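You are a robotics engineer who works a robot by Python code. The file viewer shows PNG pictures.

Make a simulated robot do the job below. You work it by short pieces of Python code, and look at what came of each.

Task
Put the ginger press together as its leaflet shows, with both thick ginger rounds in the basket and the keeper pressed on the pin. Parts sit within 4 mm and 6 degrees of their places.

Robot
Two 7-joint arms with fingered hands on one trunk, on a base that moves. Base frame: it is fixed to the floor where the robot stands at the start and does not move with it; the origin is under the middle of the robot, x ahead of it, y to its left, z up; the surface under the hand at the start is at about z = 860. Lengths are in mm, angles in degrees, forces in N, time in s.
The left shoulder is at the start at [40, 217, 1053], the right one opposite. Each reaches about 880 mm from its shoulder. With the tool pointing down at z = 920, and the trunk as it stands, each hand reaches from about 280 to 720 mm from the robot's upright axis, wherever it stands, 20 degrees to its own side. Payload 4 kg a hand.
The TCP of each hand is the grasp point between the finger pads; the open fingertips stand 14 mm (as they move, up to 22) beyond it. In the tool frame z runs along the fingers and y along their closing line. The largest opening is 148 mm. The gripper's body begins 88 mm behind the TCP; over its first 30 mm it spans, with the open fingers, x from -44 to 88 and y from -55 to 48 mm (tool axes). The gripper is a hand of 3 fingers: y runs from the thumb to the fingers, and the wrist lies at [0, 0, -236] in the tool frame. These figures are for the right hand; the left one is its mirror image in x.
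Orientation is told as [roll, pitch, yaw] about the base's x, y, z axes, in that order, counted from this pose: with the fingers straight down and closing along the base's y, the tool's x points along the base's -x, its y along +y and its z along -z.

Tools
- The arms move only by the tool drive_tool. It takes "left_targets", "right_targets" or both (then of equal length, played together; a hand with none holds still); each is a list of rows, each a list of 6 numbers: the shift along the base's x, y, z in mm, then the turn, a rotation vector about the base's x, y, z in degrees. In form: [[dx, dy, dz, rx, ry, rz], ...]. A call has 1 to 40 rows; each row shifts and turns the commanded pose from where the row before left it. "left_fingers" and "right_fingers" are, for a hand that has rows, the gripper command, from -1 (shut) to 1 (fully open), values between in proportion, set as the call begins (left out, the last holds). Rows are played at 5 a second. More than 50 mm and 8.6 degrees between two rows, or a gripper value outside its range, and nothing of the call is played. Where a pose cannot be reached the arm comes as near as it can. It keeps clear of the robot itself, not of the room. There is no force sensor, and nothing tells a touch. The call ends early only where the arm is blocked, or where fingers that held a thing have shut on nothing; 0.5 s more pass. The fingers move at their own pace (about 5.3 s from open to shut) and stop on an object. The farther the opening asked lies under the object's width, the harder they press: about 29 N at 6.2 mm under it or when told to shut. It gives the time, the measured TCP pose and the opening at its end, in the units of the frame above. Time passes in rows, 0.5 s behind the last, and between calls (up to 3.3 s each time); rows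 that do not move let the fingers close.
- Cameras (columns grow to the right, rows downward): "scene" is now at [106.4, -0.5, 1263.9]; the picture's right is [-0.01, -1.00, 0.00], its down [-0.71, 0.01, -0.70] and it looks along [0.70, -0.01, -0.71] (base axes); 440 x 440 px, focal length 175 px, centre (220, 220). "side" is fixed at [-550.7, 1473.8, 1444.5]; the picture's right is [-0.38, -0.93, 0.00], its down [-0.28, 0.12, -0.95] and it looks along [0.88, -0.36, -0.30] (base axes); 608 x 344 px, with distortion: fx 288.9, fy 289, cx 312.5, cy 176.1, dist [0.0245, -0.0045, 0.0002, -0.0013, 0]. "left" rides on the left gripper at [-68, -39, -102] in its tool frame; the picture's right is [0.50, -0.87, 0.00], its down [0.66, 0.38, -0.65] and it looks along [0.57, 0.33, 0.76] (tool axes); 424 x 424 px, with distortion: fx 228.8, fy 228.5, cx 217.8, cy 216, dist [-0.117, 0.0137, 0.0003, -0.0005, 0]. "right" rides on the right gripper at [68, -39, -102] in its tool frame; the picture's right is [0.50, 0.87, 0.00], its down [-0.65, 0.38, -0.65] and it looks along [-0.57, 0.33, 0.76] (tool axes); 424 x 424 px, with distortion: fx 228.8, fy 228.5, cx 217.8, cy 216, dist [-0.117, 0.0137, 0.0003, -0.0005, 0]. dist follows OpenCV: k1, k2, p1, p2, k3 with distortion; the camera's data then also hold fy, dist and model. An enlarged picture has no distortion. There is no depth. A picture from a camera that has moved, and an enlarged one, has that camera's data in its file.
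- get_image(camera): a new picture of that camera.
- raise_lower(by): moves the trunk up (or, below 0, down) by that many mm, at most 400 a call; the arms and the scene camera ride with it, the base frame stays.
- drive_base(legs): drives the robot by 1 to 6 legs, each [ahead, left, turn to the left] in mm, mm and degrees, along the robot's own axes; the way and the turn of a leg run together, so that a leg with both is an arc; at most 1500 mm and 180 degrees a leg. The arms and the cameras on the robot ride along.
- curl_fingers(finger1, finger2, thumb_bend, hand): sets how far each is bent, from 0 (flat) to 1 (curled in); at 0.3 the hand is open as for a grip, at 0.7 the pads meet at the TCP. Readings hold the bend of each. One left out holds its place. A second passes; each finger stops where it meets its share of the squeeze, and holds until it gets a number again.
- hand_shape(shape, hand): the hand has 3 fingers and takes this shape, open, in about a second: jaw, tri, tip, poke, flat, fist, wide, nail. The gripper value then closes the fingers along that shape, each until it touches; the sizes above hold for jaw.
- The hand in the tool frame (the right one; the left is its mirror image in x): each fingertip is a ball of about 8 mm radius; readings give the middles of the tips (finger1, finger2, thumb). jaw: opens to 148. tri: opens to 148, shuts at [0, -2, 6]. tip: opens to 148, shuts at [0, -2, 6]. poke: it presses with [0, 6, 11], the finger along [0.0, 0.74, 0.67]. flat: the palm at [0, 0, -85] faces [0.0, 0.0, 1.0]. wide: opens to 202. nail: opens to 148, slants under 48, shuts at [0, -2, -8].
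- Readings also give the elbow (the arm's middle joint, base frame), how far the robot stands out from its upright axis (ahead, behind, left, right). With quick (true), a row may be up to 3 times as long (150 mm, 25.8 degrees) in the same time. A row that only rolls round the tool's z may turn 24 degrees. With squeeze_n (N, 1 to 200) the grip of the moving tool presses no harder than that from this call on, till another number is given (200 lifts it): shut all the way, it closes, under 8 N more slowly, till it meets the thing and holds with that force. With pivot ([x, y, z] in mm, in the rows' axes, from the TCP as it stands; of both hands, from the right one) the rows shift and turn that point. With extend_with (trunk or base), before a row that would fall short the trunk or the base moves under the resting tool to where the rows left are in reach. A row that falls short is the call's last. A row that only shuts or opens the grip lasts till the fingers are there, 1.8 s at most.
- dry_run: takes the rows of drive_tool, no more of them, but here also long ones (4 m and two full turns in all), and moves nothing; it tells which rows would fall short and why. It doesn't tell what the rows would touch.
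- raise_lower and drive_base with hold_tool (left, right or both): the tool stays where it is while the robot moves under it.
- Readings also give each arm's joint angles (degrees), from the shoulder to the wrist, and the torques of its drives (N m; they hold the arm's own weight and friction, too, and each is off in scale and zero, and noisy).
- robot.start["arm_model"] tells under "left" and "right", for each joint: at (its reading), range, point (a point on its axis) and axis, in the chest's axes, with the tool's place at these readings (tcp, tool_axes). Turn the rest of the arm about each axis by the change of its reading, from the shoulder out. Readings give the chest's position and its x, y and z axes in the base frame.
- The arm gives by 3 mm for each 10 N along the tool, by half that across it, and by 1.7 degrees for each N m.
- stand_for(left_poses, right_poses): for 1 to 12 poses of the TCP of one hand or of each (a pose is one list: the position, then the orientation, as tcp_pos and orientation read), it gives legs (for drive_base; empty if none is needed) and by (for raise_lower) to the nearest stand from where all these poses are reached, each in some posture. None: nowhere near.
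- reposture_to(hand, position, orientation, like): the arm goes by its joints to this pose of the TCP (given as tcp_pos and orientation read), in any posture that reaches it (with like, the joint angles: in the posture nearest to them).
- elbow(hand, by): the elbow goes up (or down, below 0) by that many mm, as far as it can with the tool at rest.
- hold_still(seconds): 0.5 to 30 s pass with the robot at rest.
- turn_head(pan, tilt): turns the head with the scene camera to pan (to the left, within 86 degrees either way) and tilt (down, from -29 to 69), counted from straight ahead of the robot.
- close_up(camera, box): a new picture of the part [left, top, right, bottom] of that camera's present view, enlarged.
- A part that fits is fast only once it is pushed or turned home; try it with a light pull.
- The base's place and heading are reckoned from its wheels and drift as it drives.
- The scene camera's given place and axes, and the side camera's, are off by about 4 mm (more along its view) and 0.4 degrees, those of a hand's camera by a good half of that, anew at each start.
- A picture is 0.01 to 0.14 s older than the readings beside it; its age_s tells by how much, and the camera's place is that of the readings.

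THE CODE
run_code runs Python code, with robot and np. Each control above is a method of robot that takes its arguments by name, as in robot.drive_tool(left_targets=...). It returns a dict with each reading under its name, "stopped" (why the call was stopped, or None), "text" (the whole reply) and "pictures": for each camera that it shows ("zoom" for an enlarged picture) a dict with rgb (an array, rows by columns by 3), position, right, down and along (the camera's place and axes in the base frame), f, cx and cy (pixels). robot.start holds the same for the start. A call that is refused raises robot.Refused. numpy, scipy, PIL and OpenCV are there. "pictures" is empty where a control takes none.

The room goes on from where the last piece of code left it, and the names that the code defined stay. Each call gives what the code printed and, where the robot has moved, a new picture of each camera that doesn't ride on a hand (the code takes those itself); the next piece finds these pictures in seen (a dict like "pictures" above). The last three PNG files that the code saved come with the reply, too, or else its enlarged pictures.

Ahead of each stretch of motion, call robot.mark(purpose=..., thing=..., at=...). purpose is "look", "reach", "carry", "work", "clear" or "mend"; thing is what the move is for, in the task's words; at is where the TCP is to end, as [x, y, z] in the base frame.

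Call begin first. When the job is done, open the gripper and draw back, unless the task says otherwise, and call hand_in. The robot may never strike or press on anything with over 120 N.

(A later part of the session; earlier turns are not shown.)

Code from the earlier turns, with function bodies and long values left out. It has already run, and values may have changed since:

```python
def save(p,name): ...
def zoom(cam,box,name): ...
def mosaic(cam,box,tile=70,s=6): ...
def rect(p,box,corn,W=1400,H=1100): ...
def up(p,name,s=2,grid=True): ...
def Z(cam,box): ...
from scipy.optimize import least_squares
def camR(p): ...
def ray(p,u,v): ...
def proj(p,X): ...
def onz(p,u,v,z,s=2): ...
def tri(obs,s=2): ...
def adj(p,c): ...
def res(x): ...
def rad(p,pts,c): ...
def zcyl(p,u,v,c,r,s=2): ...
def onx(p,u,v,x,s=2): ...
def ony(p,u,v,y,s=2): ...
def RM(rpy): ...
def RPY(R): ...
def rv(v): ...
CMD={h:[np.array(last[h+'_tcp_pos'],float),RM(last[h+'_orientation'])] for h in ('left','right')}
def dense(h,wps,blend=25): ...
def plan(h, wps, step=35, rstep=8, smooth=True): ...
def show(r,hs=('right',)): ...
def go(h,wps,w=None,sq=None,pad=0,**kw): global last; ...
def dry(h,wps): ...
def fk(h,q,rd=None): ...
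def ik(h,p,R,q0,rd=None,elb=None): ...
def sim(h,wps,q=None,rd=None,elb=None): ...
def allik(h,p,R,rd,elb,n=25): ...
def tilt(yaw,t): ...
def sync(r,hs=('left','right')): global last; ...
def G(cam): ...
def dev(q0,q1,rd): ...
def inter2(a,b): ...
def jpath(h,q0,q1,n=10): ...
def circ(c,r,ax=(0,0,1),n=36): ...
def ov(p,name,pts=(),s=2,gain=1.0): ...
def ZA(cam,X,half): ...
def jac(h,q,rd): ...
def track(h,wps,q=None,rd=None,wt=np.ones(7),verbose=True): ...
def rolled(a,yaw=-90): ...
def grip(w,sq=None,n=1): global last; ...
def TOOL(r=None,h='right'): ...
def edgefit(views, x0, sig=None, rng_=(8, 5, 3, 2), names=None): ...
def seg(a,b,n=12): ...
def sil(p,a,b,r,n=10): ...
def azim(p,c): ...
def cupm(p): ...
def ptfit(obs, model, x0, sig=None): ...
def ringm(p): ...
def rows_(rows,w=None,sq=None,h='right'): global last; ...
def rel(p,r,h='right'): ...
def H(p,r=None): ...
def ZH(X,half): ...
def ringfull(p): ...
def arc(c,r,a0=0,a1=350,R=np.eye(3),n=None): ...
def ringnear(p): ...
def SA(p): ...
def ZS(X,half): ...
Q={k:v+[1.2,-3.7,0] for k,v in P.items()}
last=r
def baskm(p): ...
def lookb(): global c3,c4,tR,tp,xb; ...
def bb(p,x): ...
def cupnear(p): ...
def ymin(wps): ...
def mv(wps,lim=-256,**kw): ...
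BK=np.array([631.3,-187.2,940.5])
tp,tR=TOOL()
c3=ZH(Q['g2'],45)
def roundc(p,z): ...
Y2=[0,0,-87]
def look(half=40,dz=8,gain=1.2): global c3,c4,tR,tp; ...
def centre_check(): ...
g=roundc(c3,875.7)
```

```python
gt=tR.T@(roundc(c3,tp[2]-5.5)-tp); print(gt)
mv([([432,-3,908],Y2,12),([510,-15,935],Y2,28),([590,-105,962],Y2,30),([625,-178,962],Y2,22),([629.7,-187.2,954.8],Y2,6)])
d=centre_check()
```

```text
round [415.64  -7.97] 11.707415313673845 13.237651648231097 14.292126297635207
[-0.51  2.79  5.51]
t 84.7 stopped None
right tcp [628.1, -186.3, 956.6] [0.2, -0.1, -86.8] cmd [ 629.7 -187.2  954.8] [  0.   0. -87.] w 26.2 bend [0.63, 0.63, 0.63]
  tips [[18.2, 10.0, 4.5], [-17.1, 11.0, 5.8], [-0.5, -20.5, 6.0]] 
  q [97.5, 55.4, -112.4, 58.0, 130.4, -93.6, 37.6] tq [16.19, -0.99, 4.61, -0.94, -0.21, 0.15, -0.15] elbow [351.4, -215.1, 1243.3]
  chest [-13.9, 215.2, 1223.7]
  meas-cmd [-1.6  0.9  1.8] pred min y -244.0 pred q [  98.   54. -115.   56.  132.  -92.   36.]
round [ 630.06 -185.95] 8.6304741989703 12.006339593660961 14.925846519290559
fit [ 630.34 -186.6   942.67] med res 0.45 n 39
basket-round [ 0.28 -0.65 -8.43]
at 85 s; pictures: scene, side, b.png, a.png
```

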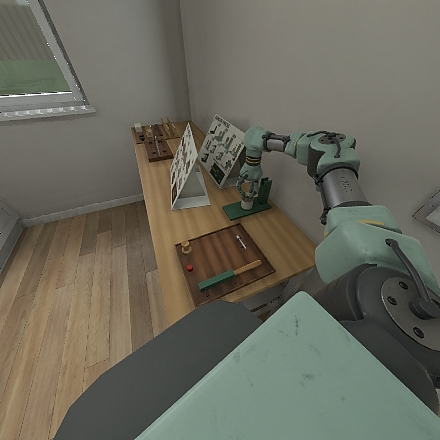

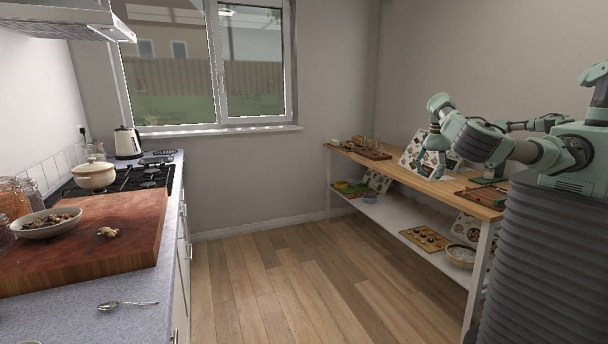

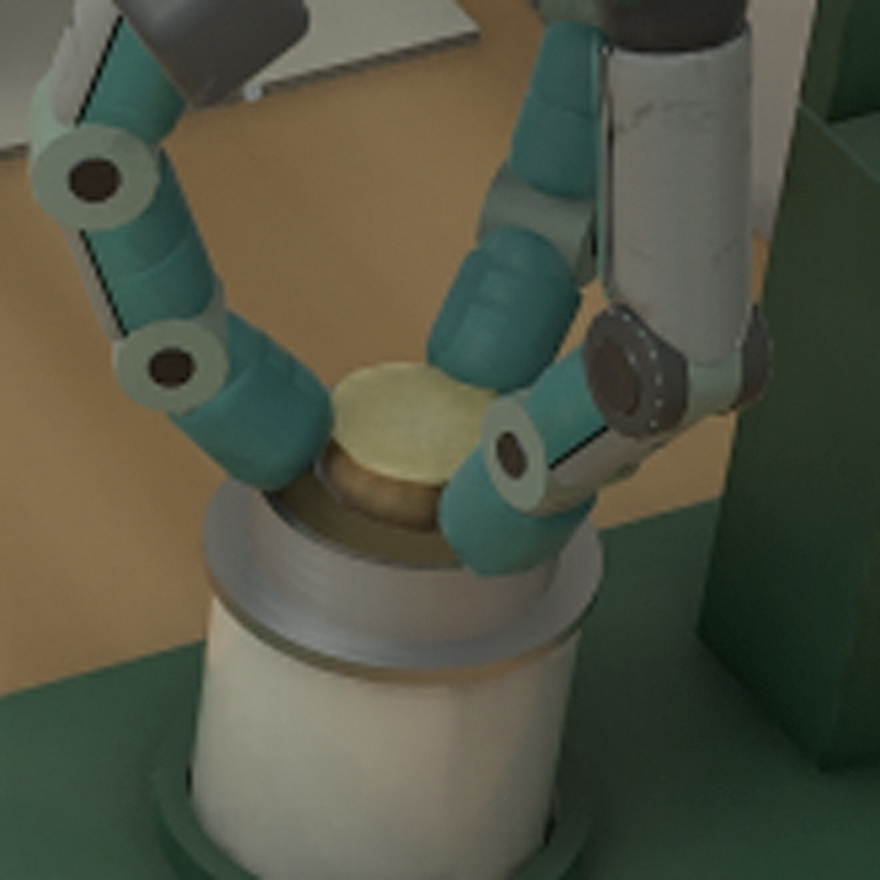

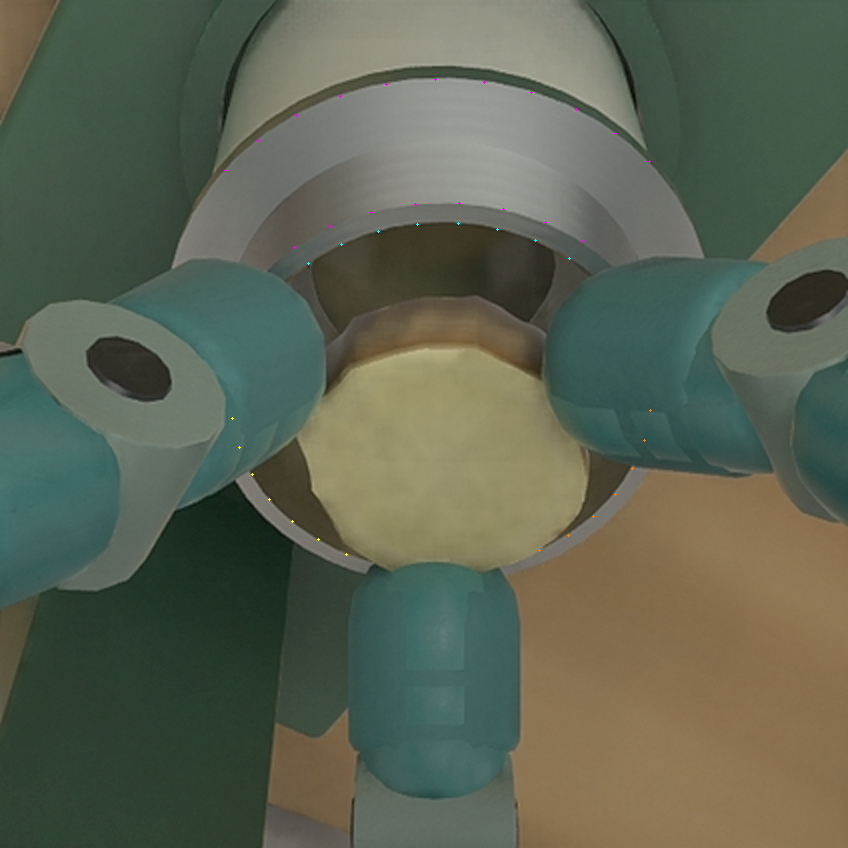

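```python
robot.mark(purpose='clear',thing='second ginger round',at=[630,-187,956])
grip(44); look(dz=25,gain=1.5)
```

```text
t 86.1 stopped None
right tcp [628.4, -188.8, 955.0] [0.2, -0.2, -86.8] cmd [ 629.7 -187.2  954.8] [  0.   0. -87.] w 44.8 bend [0.58, 0.58, 0.58]
  tips [[27.6, 15.0, 5.7], [-25.6, 15.2, 5.6], [0.1, -30.4, 6.0]] 
  q [97.5, 55.5, -112.5, 58.1, 130.2, -93.5, 37.6] tq [17.19, -1.44, 4.61, -0.86, 0.02, 0.04, -0.12] elbow [351.1, -219.9, 1244.9]
  chest [-13.8, 215.1, 1223.7]
at 86 s; pictures: scene, side, a.png, b.png
```

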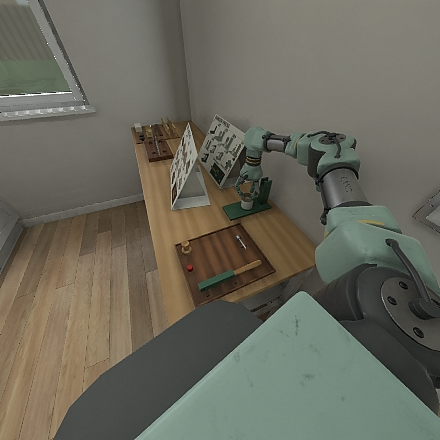

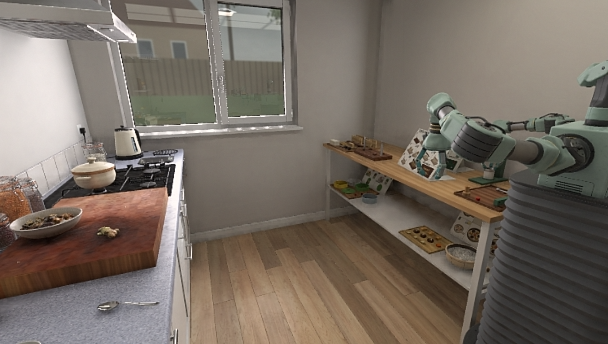

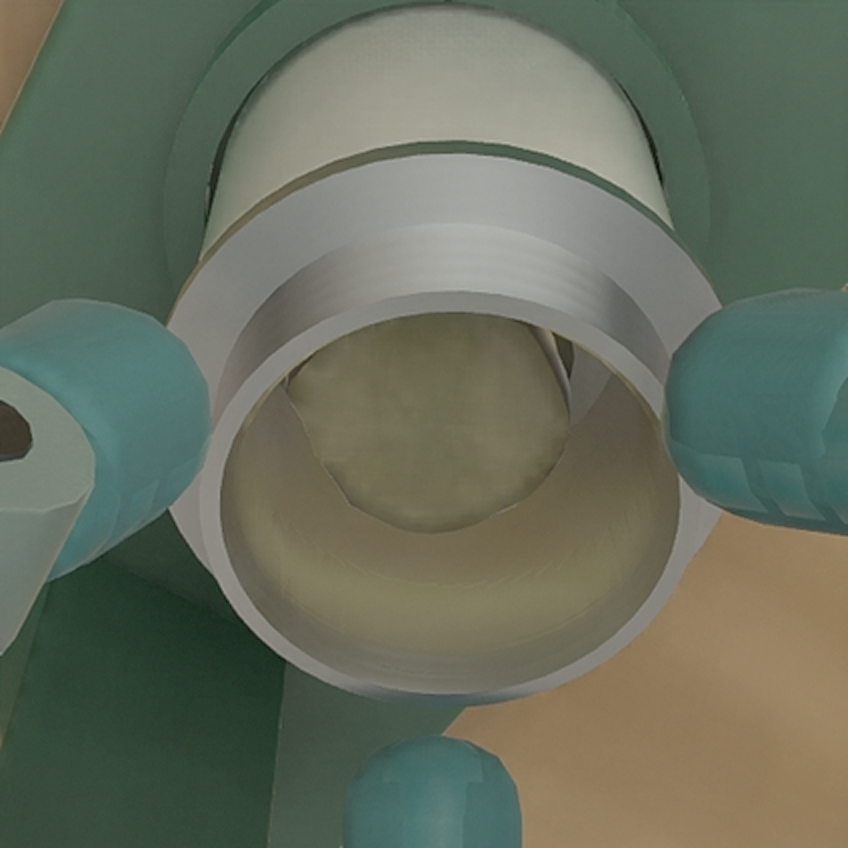

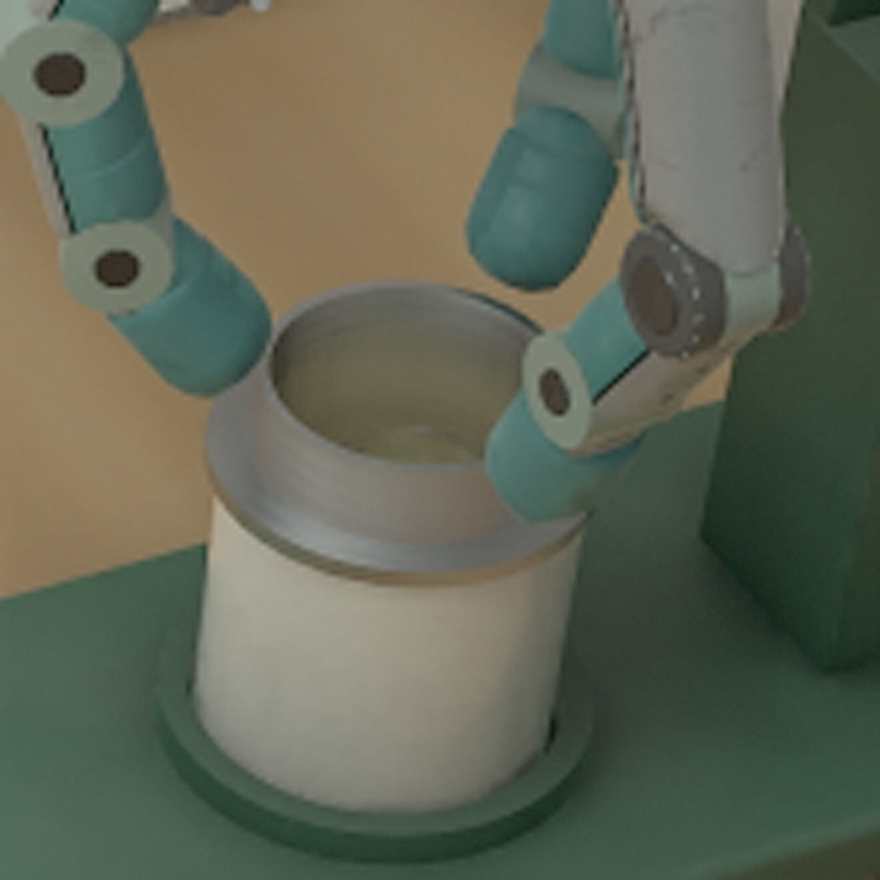

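```python
xb=edgefit([(c3,baskm(c3))],np.r_[BK+[-1,-1.5,0],0,0],sig=[9,9,9,.05,.05],rng_=(8,5,3,2))
pts=[(287,384),(316,453),(352,506),(390,527),(430,534),(475,524),(525,497),(555,463),(570,420),(556,372),(530,330)]
for dz in (17,19,21):
    X=np.array([onz(c3,u,v,xb[2]-dz) for u,v in pts])[:,:2]
    s=least_squares(lambda c:np.linalg.norm(X-c[:2],axis=1)-c[2],np.r_[X.mean(0),13]); print(dz,s.x[:2]-xb[:2],s.x[2])
print([onz(c3,u,v,xb[2]-28.5)-xb[:3] for u,v in [(575,360)]])
```

```text
fit [ 631.07 -188.39  941.59    0.01    0.01] med res 0.27 n 102
17 [-1.69 -0.35] 13.582585540738151
19 [-1.02 -1.35] 13.788323648823168
21 [-0.35 -2.35] 13.994061756611677
[array([ 10.9 ,   8.09, -28.5 ])]
at 86 s; pictures: none, as the robot has not moved
```

```python
robot.mark(purpose='reach',thing='plunger',at=[494,150,911])
mv([([622,-165,966],Y2,14),([580,-60,970],Y2,38),([510,115,965],Y2,40),([495,150.5,945],Y2,16)],w=44)
look(dz=45,half=45)
def plm(p):
    def fn(x):
        R=rv([x[3],x[4],0]); c=x[:3]; a=azim(p,c); u=R[:,2]
        return [arc(c-0.6*u,14.2,a+85,a+275,R),arc(c-51.6*u,19.3,a-70,a+70,R)]
    return fn
ov(c3,'a.png',plm(c3)(np.r_[Q['plunger'],0,0]))
```

```text
t 89.9 stopped None
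right tcp [494.2, 150.0, 945.8] [0.2, -0.2, -86.8] cmd [495.  150.5 945. ] [  0.   0. -87.] w 44.0 bend [0.58, 0.58, 0.58]
  tips [[25.7, 15.1, 5.8], [-25.6, 15.2, 5.6], [0.1, -30.4, 6.0]] 
  q [104.5, 33.1, -119.5, 104.4, 119.1, -78.7, 98.1] tq [17.57, -0.47, 5.62, -0.83, 0.09, 0.0, -0.17] elbow [411.2, -97.3, 1292.0]
  chest [-13.7, 216.7, 1224.1]
  meas-cmd [-0.8 -0.5  0.8] pred min y -221.0 pred q [ 103.   33. -118.  103.  119.  -80.   98.]
at 90 s; pictures: scene, side, b.png, a.png
```

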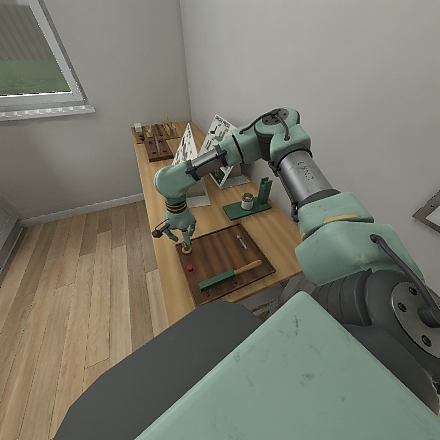

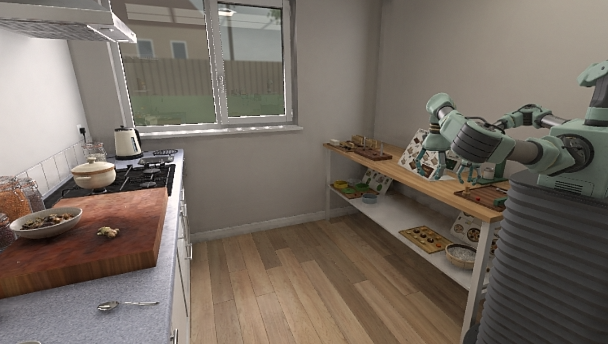

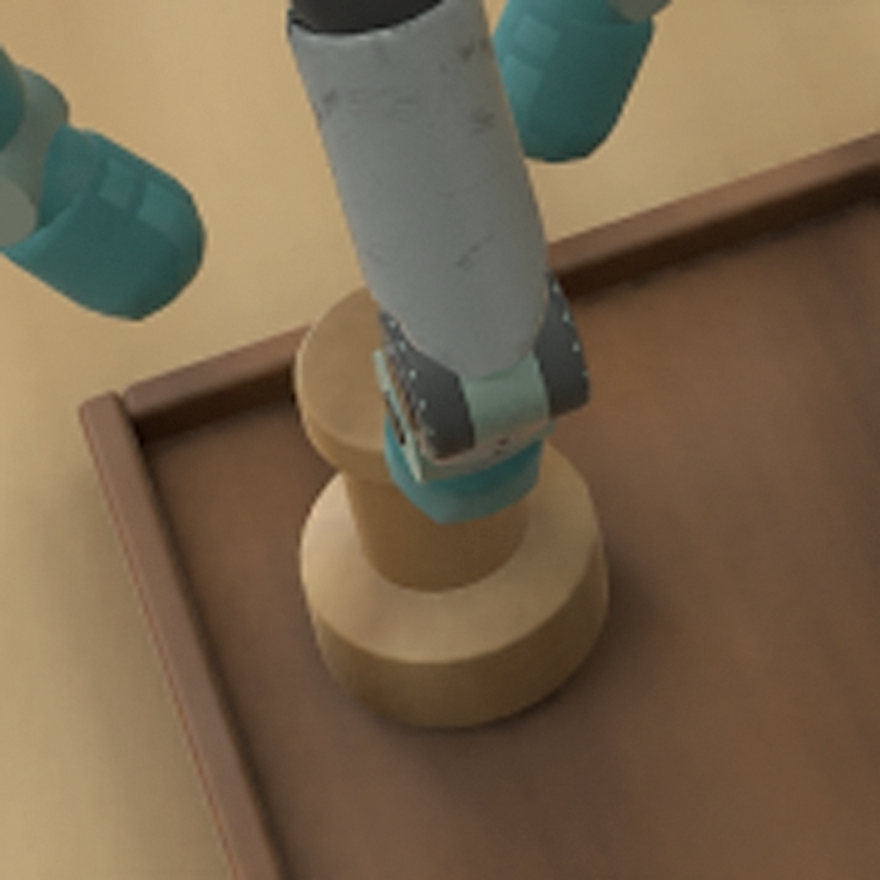

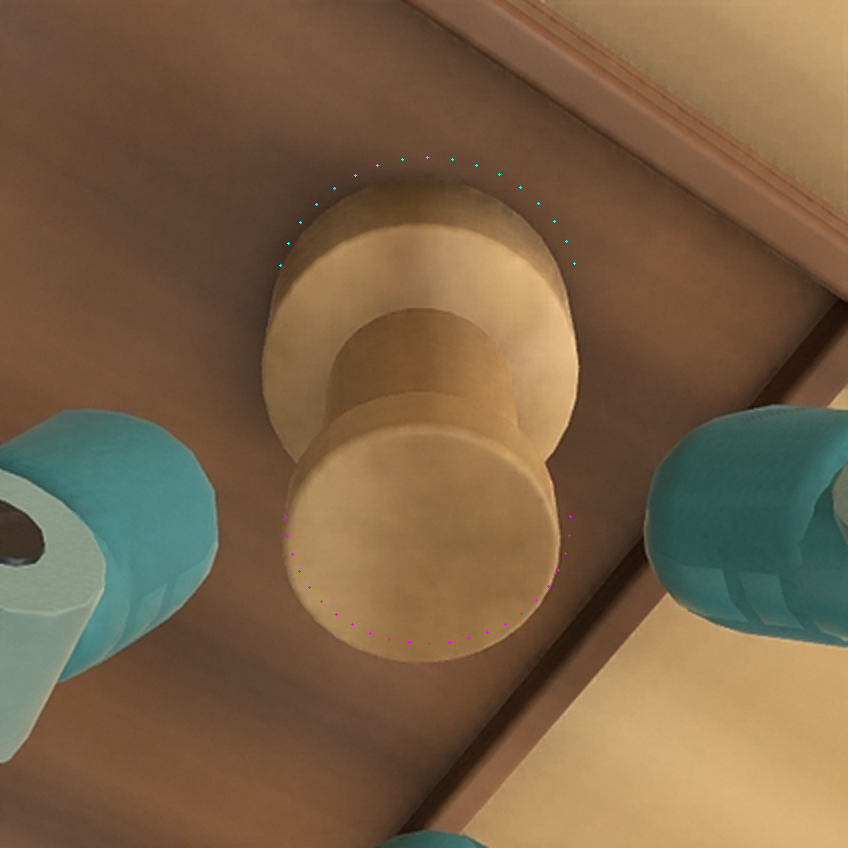

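```python
def plm(p,dim):
    def fn(x):
        R=rv([x[3],x[4],0]); c=x[:3]; a=azim(p,c); u=R[:,2]; r1,r2,h1,h2=dim if len(x)==5 else x[5:]
        return [arc(c-0.6*u,r1,a+85,a+275,R),arc(c-h2*u,r2,a-60,a+60,R),arc(c-h1*u,r2,a-110,a+110,R)]
    return fn
x=edgefit([(c3,plm(c3,None))],np.r_[494.6,149,919.7,0,0,13.9,19.2,37.5,51.6],sig=[9,9,.1,.05,.05,2,2,5,5],rng_=(5,3,2),names=['c.png']); PD=x[5:]
d=x[:3]-tp-tR@[0,1.3,0]; d[2]-=9; c=CMD['right'][0]
mv([(c+d+[0,0,8],Y2,14),(c+d,Y2,4)],w=40)
rows_([(0,0,0)]*6,w=0,sq=8)
if 15<last['right_gripper_width']<28:
    robot.mark(purpose='carry',thing='plunger',at=[630,-187,965])
    rows_([(0,0,2),(0,0,4),(0,0,6),(1,-2,8)])
look(dz=15); xp=np.r_[tp+tR@[0,1.3,-9],0,0]; ov(c3,'a.png',plm(c3,PD)(xp))
```

```text
fit [494.77 148.82 919.7   -0.02   0.07  13.99  19.04  38.36  52.85] med res 0.22 n 73
t 91.0 stopped None
right tcp [493.9, 147.7, 911.2] [0.1, -0.3, -86.9] cmd [494.27 149.25 909.9 ] [  0.   0. -87.] w 38.6 bend [0.59, 0.59, 0.6]
  tips [[25.5, 14.4, 5.7], [-24.0, 13.7, 6.4], [-0.5, -27.8, 6.1]] 
  q [100.4, 32.8, -120.1, 103.6, 114.2, -76.0, 98.2] tq [17.74, -1.11, 5.55, -0.45, -0.07, 0.16, -0.07] elbow [415.8, -93.4, 1270.2]
  chest [-13.7, 216.6, 1224.0]
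  meas-cmd [-0.37 -1.55  1.3 ] pred min y -94.0 pred q [ 100.   33. -120.  102.  115.  -76.   97.]
t 93.3 stopped None
right tcp [493.8, 147.7, 910.1] [0.1, -0.2, -86.9] cmd [494.27 149.25 909.9 ] [  0.   0. -87.] w 15.9 bend [0.65, 0.65, 0.66]
  tips [[14.6, 8.5, 5.4], [-14.9, 7.9, 5.5], [0.6, -13.6, 6.3]] 
  q [100.4, 32.9, -120.1, 103.6, 114.1, -75.9, 98.2] tq [18.2, -0.86, 5.58, -0.32, 0.01, 0.09, -0.12] elbow [413.3, -97.0, 1265.4]
  chest [-13.7, 216.7, 1224.1]
t 94.7 stopped None
right tcp [494.0, 146.9, 929.6] [0.2, -0.2, -86.9] cmd [495.27 147.25 929.9 ] [  0.   0. -87.] w 15.9 bend [0.65, 0.65, 0.66]
  tips [[14.6, 8.5, 5.4], [-14.9, 7.9, 5.5], [0.6, -13.6, 6.3]] 
  q [102.8, 33.5, -119.8, 104.2, 117.0, -77.6, 97.8] tq [18.41, -0.32, 5.62, -0.71, 0.08, 0.0, -0.18] elbow [411.2, -99.1, 1281.9]
  chest [-13.7, 216.6, 1224.1]
at 95 s; pictures: scene, side, c.png, b.png, a.png
```

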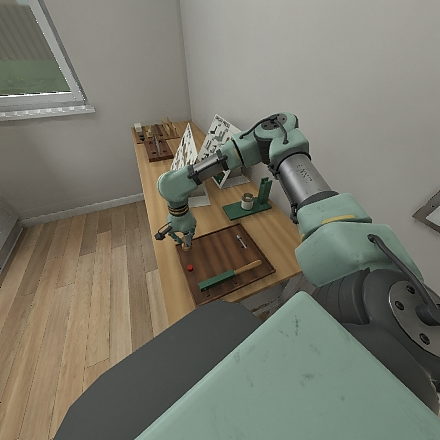

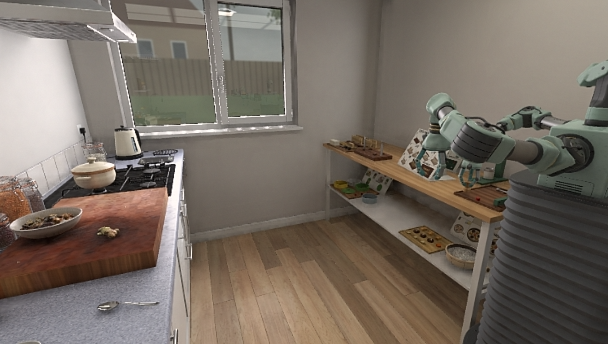

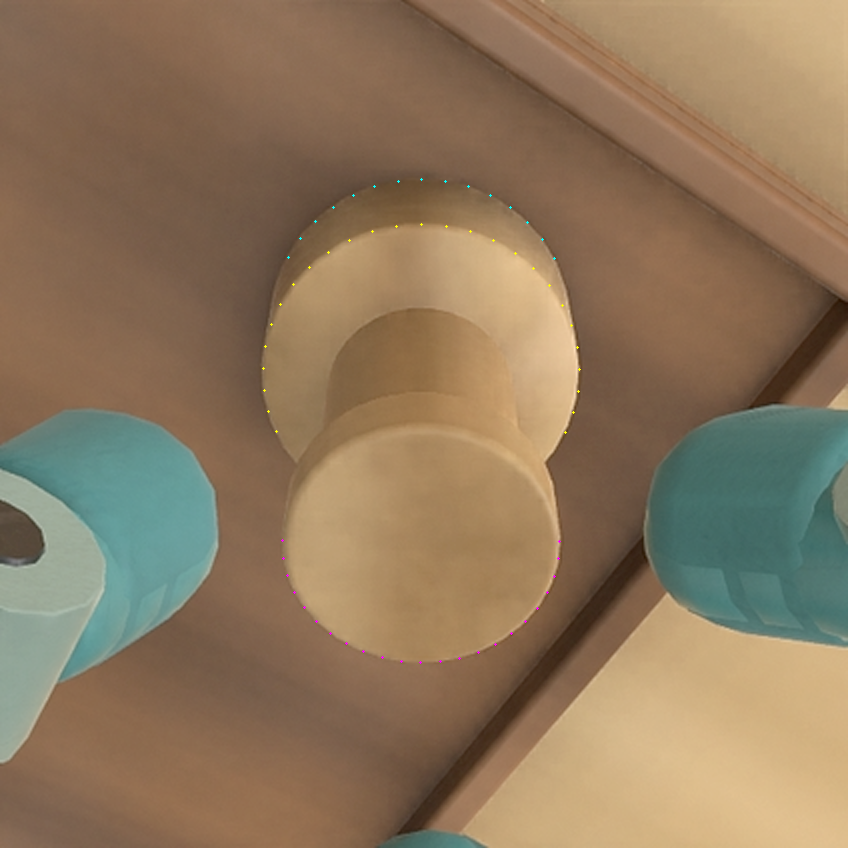

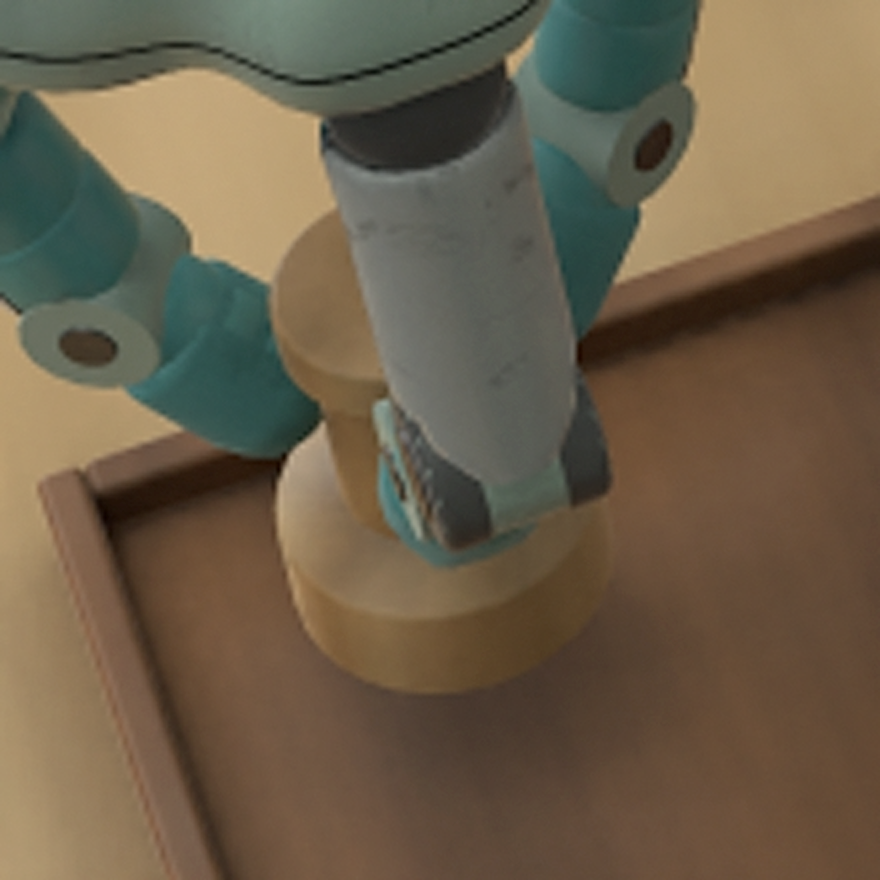

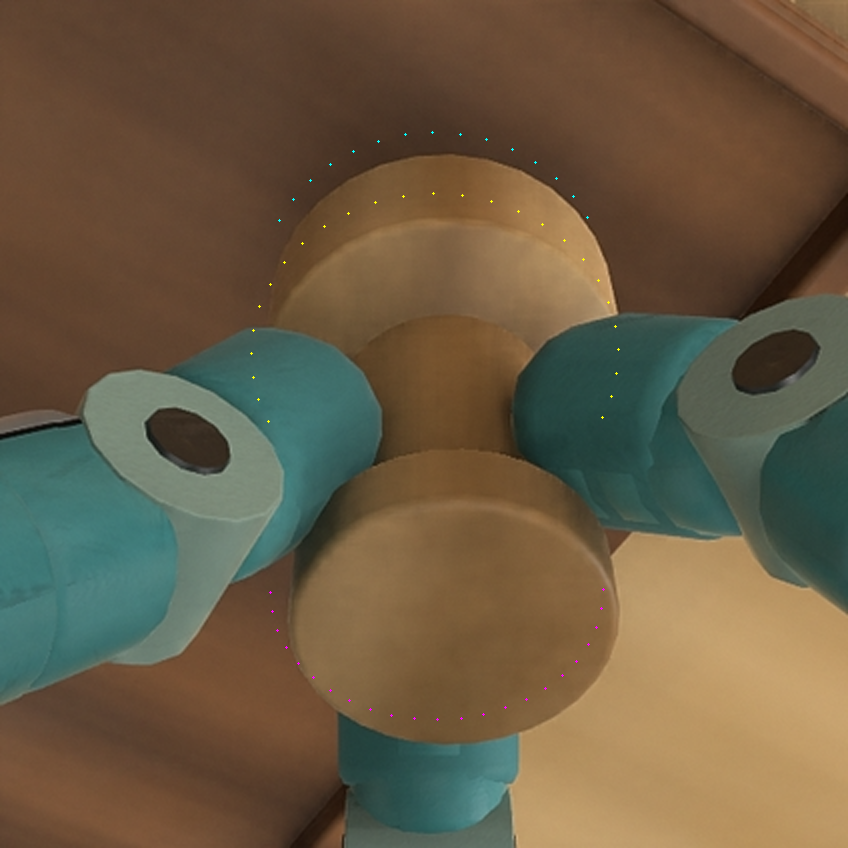

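```python
kA=ZH(Q['keeper']-[0,0,7],22); kS=ZS(Q['keeper']-[0,0,7],40); pinS=ZS([445,-63,877],55); postS=ZS([632,-272,985],55)
def plm2(p):
    def fn(x):
        R=rv([x[3],x[4],0]); c=x[:3]; a=azim(p,c); u=R[:,2]; r1,r2,h1,h2=PD
        return [arc(c-0.6*u,r1,a+85,a+275,R),arc(c-h2*u,r2,a-65,a+65,R),arc(c-h1*u,r2,a-60,a+60,R)]
    return fn
xp=ptfit([(c3,0,[(288,622),(620,612),(455,744),(340,712),(565,708)]),(c3,1,[(447,154),(310,220),(580,215)])],lambda p,x:plm2(p)(x),xp,sig=[9,9,3,2,2])
xp=edgefit([(c3,plm2(c3))],xp,sig=[9,9,3,2,2],rng_=(4,3,2)); pt=tR.T@(xp[:3]-tp); pb=xp[:3]-52.8*rv([xp[3],xp[4],0])[:,2]-tp; print(pt,pb)
BKc=np.array([632.1,-187.1,940.3])
t=BKc+[0,0,6]-pb
mv([([505,125,950],Y2,14),([580,-60,995],Y2,34),(t+[-5,14,6],Y2,26),(t,Y2,8)])
look(dz=35,half=50)
xp=edgefit([(c3,plm2(c3))],np.r_[tp+tR@pt,xp[3:]],sig=[9,9,1,1,1],rng_=(4,3,2)); b0=xp[:3]-52.8*rv([xp[3],xp[4],0])[:,2]
def fnb(x): a=azim(c3,x); return [arc(x,22.9,a-60,a+60),arc(x,20.9,a-60,a+60),arc(x-[0,0,12.4],29.1,a-80,a+80)]
x=edgefit([(c3,fnb)],BKc+tp-CMD['right'][0],rng_=(4,3,2)); ov(c3,'a.png',fnb(x)+plm2(c3)(xp)); d=x-b0; print(d)
```

```text
ptfit [497.39 146.35 939.96  -0.27  -0.1 ] rms 0.99
fit [497.67 145.96 939.69  -0.06   0.63] med res 0.22 n 59
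[ -1.17   3.65 -10.07] [  3.09  -1.   -42.71]
t 99.4 stopped None
right tcp [628.1, -187.5, 989.5] [0.1, -0.2, -86.9] cmd [ 629.01 -186.1   989.01] [  0.   0. -87.] w 16.1 bend [0.65, 0.65, 0.66]
  tips [[14.6, 8.5, 5.4], [-15.2, 8.8, 6.1], [0.6, -13.6, 6.3]] 
  q [101.5, 55.8, -112.5, 59.0, 132.3, -98.5, 40.3] tq [17.28, -2.26, 4.8, -0.7, -0.04, 0.06, -0.08] elbow [346.9, -221.0, 1256.8]
  chest [-14.4, 215.3, 1224.4]
  meas-cmd [-0.91 -1.4   0.49] pred min y -220.0 pred q [ 102.   55. -115.   57.  134.  -97.   39.]
fit [ 631.86 -188.31  999.5    -0.51    0.48] med res 0.21 n 56
fit [ 630.94 -188.54  942.66] med res 0.22 n 48
[-0.47  0.24 -4.05]
at 99 s; pictures: scene, side, b.png, a.png
```

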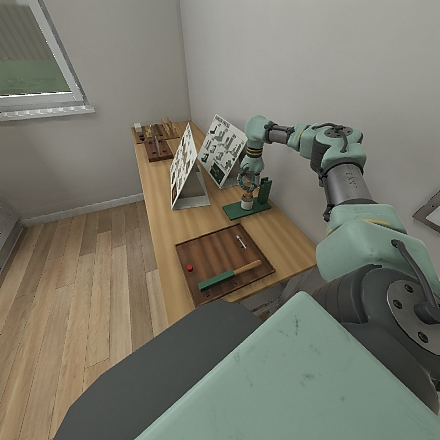

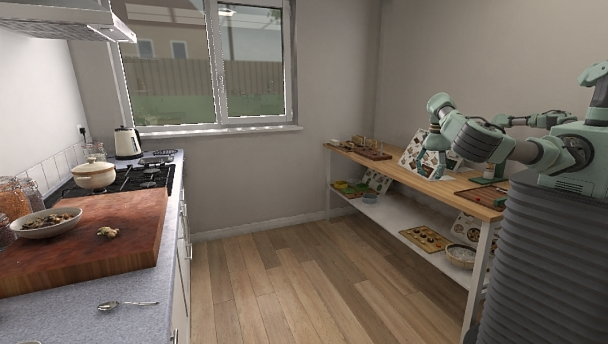

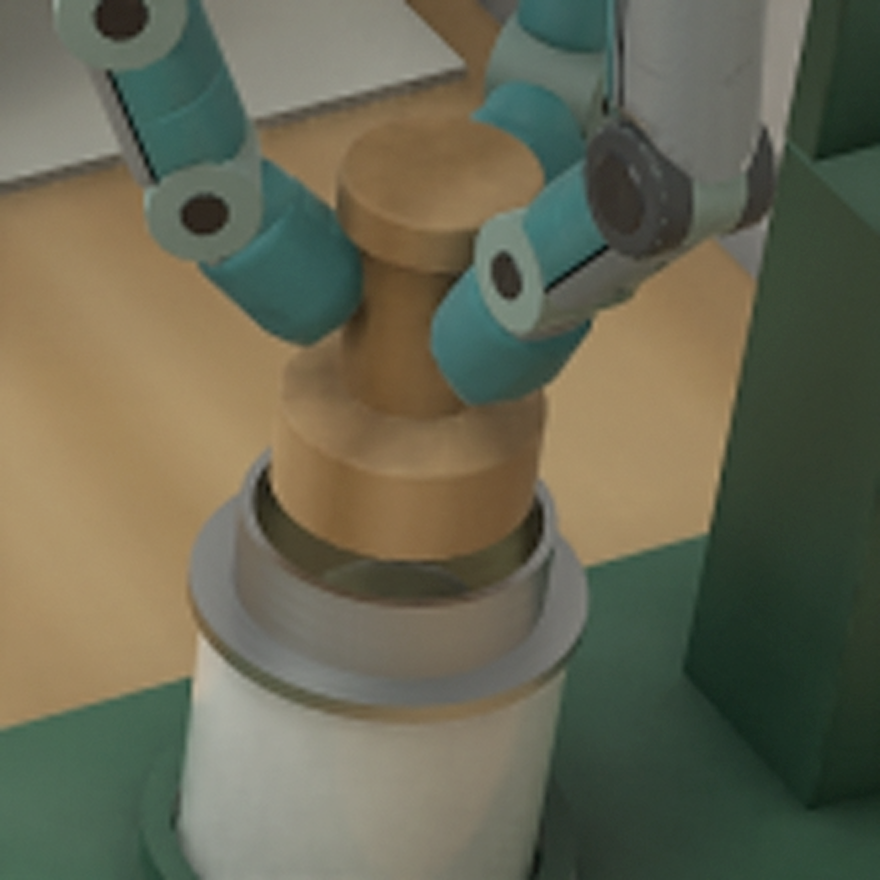

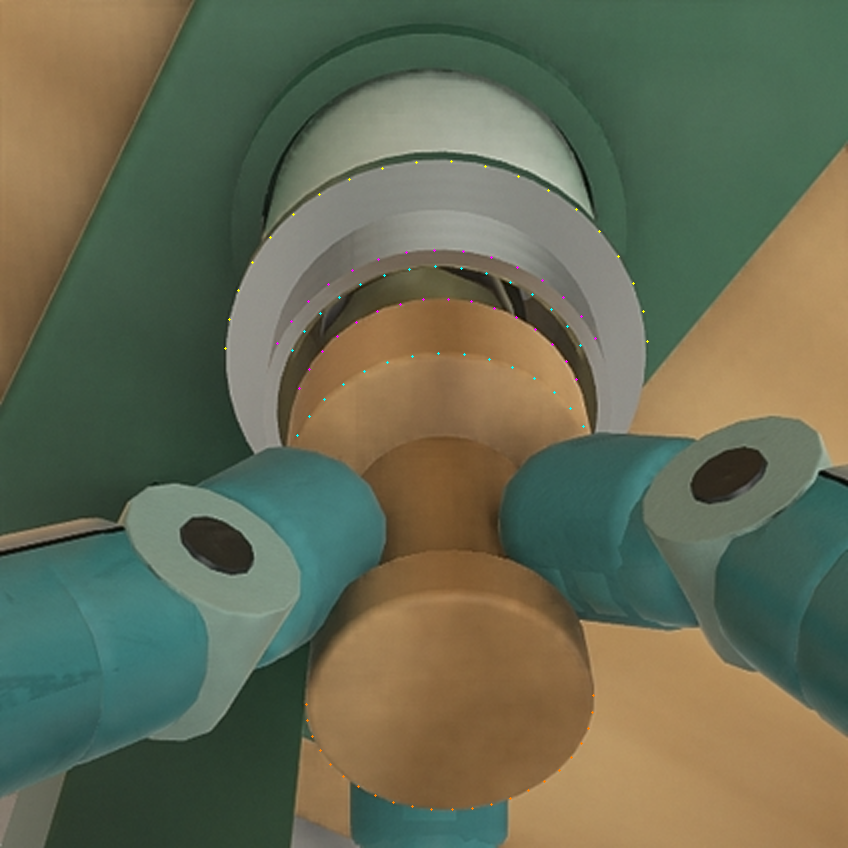

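```python
rows_([(-0.3,0,-3),(0,0,-4),(0,0,-5),(0,0,-5),(0,0,-4),(0,0,-2.6)])
look(dz=25,half=50)
xp=edgefit([(c3,lambda x:plm2(c3)(x)[::2])],np.r_[tp+tR@pt,xp[3:]],sig=[9,9,1,1,1],rng_=(4,3,2)); print(tR.T@(xp[:3]-tp))
x=edgefit([(c3,fnb)],BKc+tp-CMD['right'][0]+[0,0,1],rng_=(4,3,2)); print(xp[:3]-x)
```

```text
t 101.0 stopped None
right tcp [627.9, -187.3, 966.4] [0.1, -0.2, -86.9] cmd [ 628.71 -186.1   965.41] [  0.   0. -87.] w 16.1 bend [0.65, 0.65, 0.66]
  tips [[14.6, 8.5, 5.4], [-15.2, 8.8, 6.1], [0.6, -13.6, 6.3]] 
  q [100.1, 55.6, -115.0, 59.2, 131.6, -93.8, 38.2] tq [16.51, -1.93, 5.04, -0.99, -0.05, 0.13, -0.17] elbow [350.2, -220.0, 1250.8]
  chest [-14.7, 215.5, 1223.1]
fit [ 631.67 -188.3   976.11   -0.59   -0.66] med res 0.25 n 40
[-1.24  3.73 -9.7 ]
fit [ 631.96 -188.23  942.87] med res 0.39 n 48
[-0.29 -0.07 33.24]
at 101 s; pictures: scene, side, a.png, b.png
```

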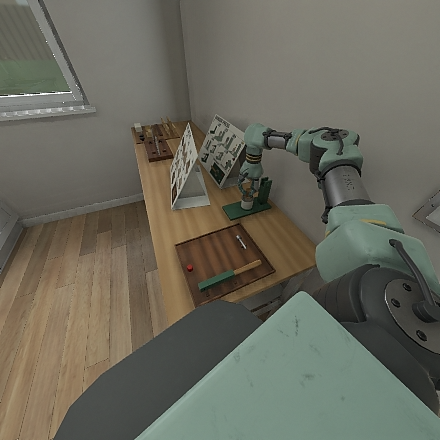

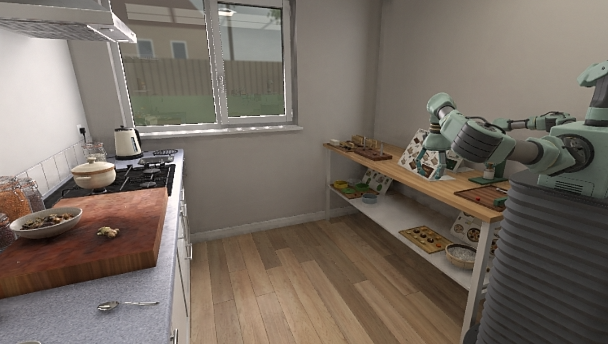

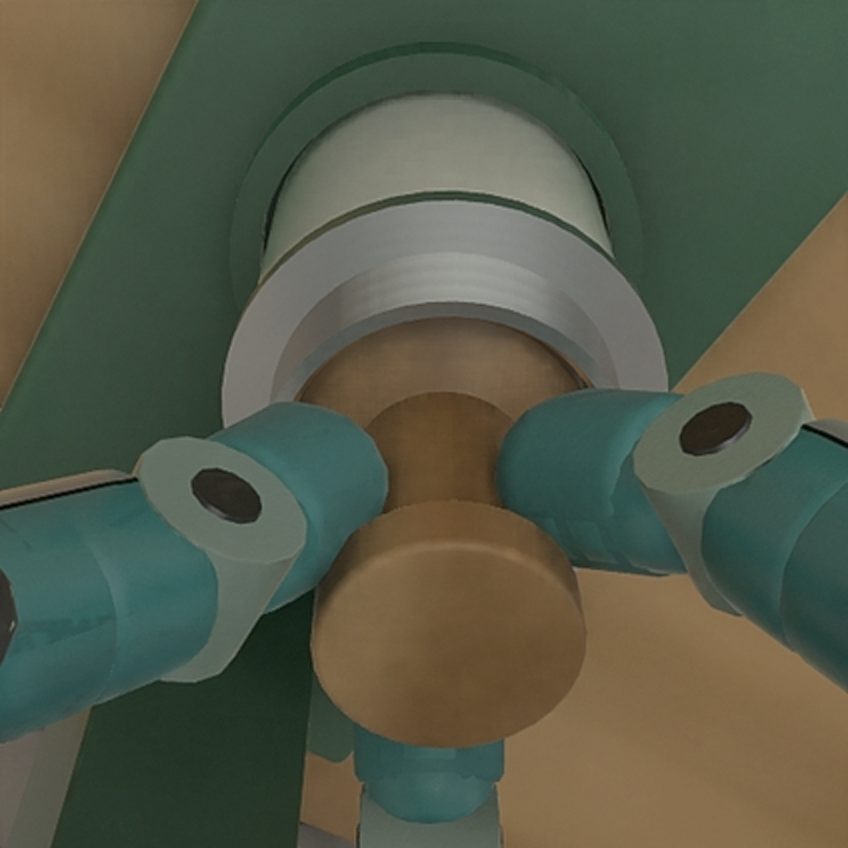

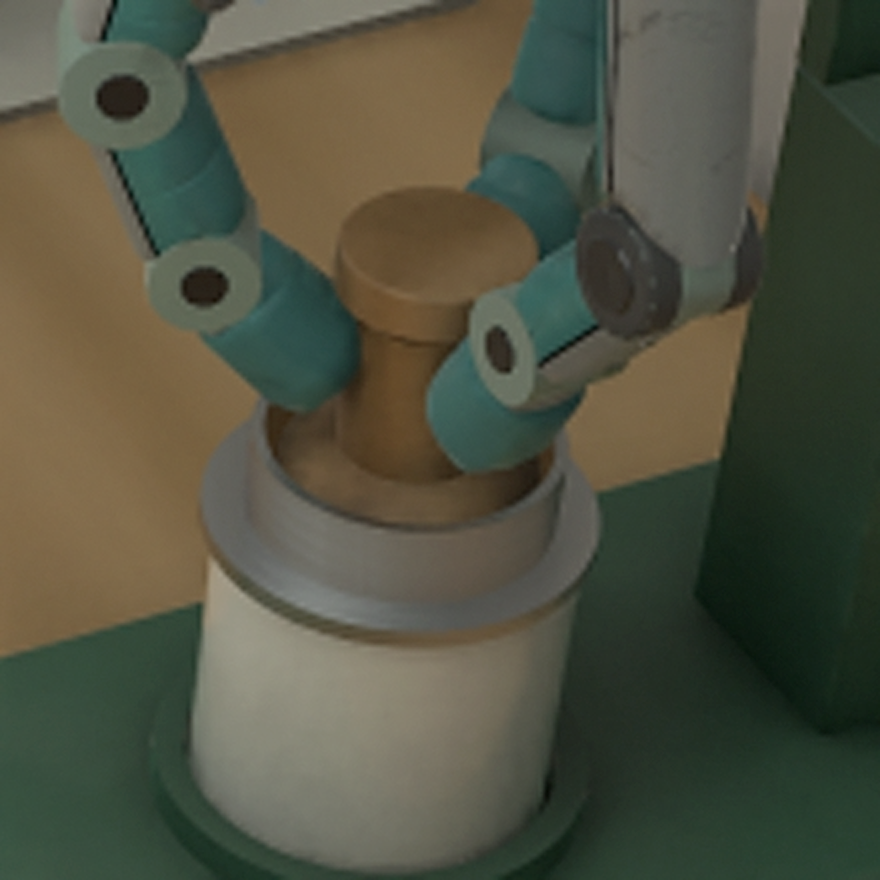

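```python
robot.mark(purpose='clear',thing='plunger',at=[625,-170,1005])
grip(46)
look(dz=25,half=50)
xp2=edgefit([(c3,lambda x:plm2(c3)(np.r_[x,0,0])[:1])],tp+tR@pt,sig=[9,9,2],rng_=(6,4,3,2)); print(tR.T@(xp2-tp)); ov(c3,'c.png')
mv([([630.5,-186.5,998],Y2,12),([620,-165,1008],Y2,15)])
robot.mark(purpose='reach',thing='lever',at=[330,62,893])
r=robot.drive_base(legs=[[10.6,50,0]]); sync(r); show(r); print(r['robot x, y, heading'])
u1=ZS([330,40,890],130); u2=ZS([630,-225,945],85); allQ=np.array(list(Q.values())); ov(u1,'a.png',[allQ]); ov(u2,'b.png',[allQ])
W=[([520,0,990],Y2),([330,62,930],[0,0,-88.5]),([330,62,893],None),([340,62,950],None),([480,20,1030],[0,0,30]),([570,-80,1040],[0,0,90]),([632,-198,1035],None),([632,-198,996],None),([632,-198,1030],None),([560,-70,960],None),([470,-63,884],None),([500,-63,950],[0,0,50]),([530,-130,1000],rolled(20,-40)),([540,-272,995],rolled(45)),([600,-272,995],rolled(45)),([665,-272,995],rolled(45))]
track('right',W); dry('right',W[:7]);
```

```text
t 102.3 stopped None
right tcp [628.4, -186.9, 966.9] [0.0, -0.1, -86.8] cmd [ 628.71 -186.1   965.41] [  0.   0. -87.] w 45.0 bend [0.57, 0.57, 0.58]
  tips [[27.3, 15.8, 5.8], [-27.2, 15.7, 6.5], [-0.2, -31.3, 5.3]] 
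  q [100.1, 55.5, -115.0, 59.0, 131.7, -93.9, 38.2] tq [16.68, -2.49, 4.76, -1.09, 0.0, 0.07, -0.14] elbow [352.1, -226.0, 1253.2]
  chest [-14.7, 215.6, 1223.1]
fit [ 631.57 -188.11  975.98] med res 0.25 n 26
[-1.4   3.1  -9.07]
t 103.9 stopped None
right tcp [618.9, -164.7, 1009.2] [0.2, -0.2, -86.8] cmd [ 620. -165. 1008.] [  0.   0. -87.] w 44.9 bend [0.57, 0.57, 0.58]
  tips [[27.3, 15.8, 5.8], [-27.2, 15.7, 6.5], [-0.2, -31.3, 5.3]] 
  q [106.2, 56.4, -115.3, 65.7, 133.3, -99.6, 46.3] tq [16.75, -3.31, 5.04, -0.87, 0.1, -0.04, -0.1] elbow [342.4, -226.0, 1274.2]
  chest [-14.8, 215.7, 1223.1]
  meas-cmd [-1.1  0.3  1.2] pred min y -219.0 pred q [ 106.   55. -116.   63.  134.  -99.   45.]
t 105.6 stopped None
right tcp [618.0, -113.7, 1009.4] [0.2, -0.1, -86.9] cmd [ 618.  -113.7 1009.4] [  0.2  -0.1 -86.9] w 44.9 bend [0.57, 0.57, 0.58]
  tips [[27.3, 15.8, 5.8], [-27.2, 15.7, 6.5], [-0.2, -31.3, 5.3]] 
  q [106.1, 56.4, -115.3, 65.7, 133.4, -99.6, 46.2] tq [16.34, -3.58, 5.16, -1.09, 0.02, 0.08, -0.16] elbow [340.6, -172.3, 1274.1]
  chest [-14.4, 265.5, 1223.2]
[-18.3, 264.8, 12.1]
[520.   0. 990.] [  0.   0. -87.] q [ 111.   59. -119.  102.  125.  -92.   75.] elbow [ 325. -192. 1284.] min y -194
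[330.  62. 930.] [  0.   0. -88.] q [ 106.   61. -126.  144.  101.  -85.  117.] elbow [ 321. -200. 1261.] min y -211
[330.  62. 893.] [  0.   0. -88.] q [  99.   60. -127.  142.   93.  -82.  118.] elbow [ 329. -195. 1238.] min y -199
[340.  62. 950.] [  0.   0. -88.] q [ 110.   62. -125.  143.  107.  -86.  115.] elbow [ 317. -202. 1275.] min y -202
[ 480.   20. 1030.] [ 0.  0. 30.] q [ 108.   63. -105.  112.  131. -106.  -27.] elbow [ 314. -205. 1274.] min y -213
[ 570.  -80. 1040.] [ 0.  0. 90.] q [  98.   63.  -92.   83.  132. -117. -108.] elbow [ 320. -202. 1248.] min y -210
[ 632. -198. 1035.] [ 0.  0. 90.] q [  94.   54.  -86.   41.  126. -119. -141.] elbow [ 356. -163. 1242.] min y -202
[ 632. -198.  996.] [ 0.  0. 90.] q [  89.   55.  -86.   42.  124. -113. -144.] elbow [ 355. -166. 1223.] min y -166
[ 632. -198. 1030.] [ 0.  0. 90.] q [  93.   55.  -86.   42.  126. -118. -141.] elbow [ 356. -163. 1239.] min y -165
[560. -70. 960.] [ 0.  0. 90.] q [  87.   64.  -91.   87.  122. -105. -112.] elbow [ 317. -207. 1213.] min y -207
[470. -63. 884.] [ 0.  0. 90.] q [  77.   73.  -93.  107.  108.  -91. -105.] elbow [ 269. -243. 1190.] min y -243
[500. -63. 950.] [ 0.  0. 50.] q [  88.   71.  -95.  103.  119. -101.  -64.] elbow [ 282. -235. 1216.] min y -243
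[ 530. -130. 1000.] [-16. -13. -38.] q [ 103.   65. -109.   97.  120. -118.   33.] elbow [ 307. -214. 1256.] min y -237
[ 540. -272.  995.] [ -0. -45. -90.] q [ 102.   67. -119.   89.  100. -121.   77.] elbow [ 300. -221. 1244.] min y -225
[ 600. -272.  995.] [ -0. -45. -90.] q [  97.   58. -116.   70.   97. -114.   65.] elbow [ 342. -180. 1238.] min y -214
[ 665. -272.  995.] [ -0. -45. -90.] q [  91.   44. -112.   41.   94. -103.   46.] elbow [ 391. -109. 1217.] min y -169
every row is in reach
right fingertips at the last pose, as now bent (base frame): [[616.0, -226.0, 1029.0], [616.0, -172.0, 1029.0], [663.0, -199.0, 1029.0]]
at 106 s; pictures: scene, side, c.png, a.png, b.png
```

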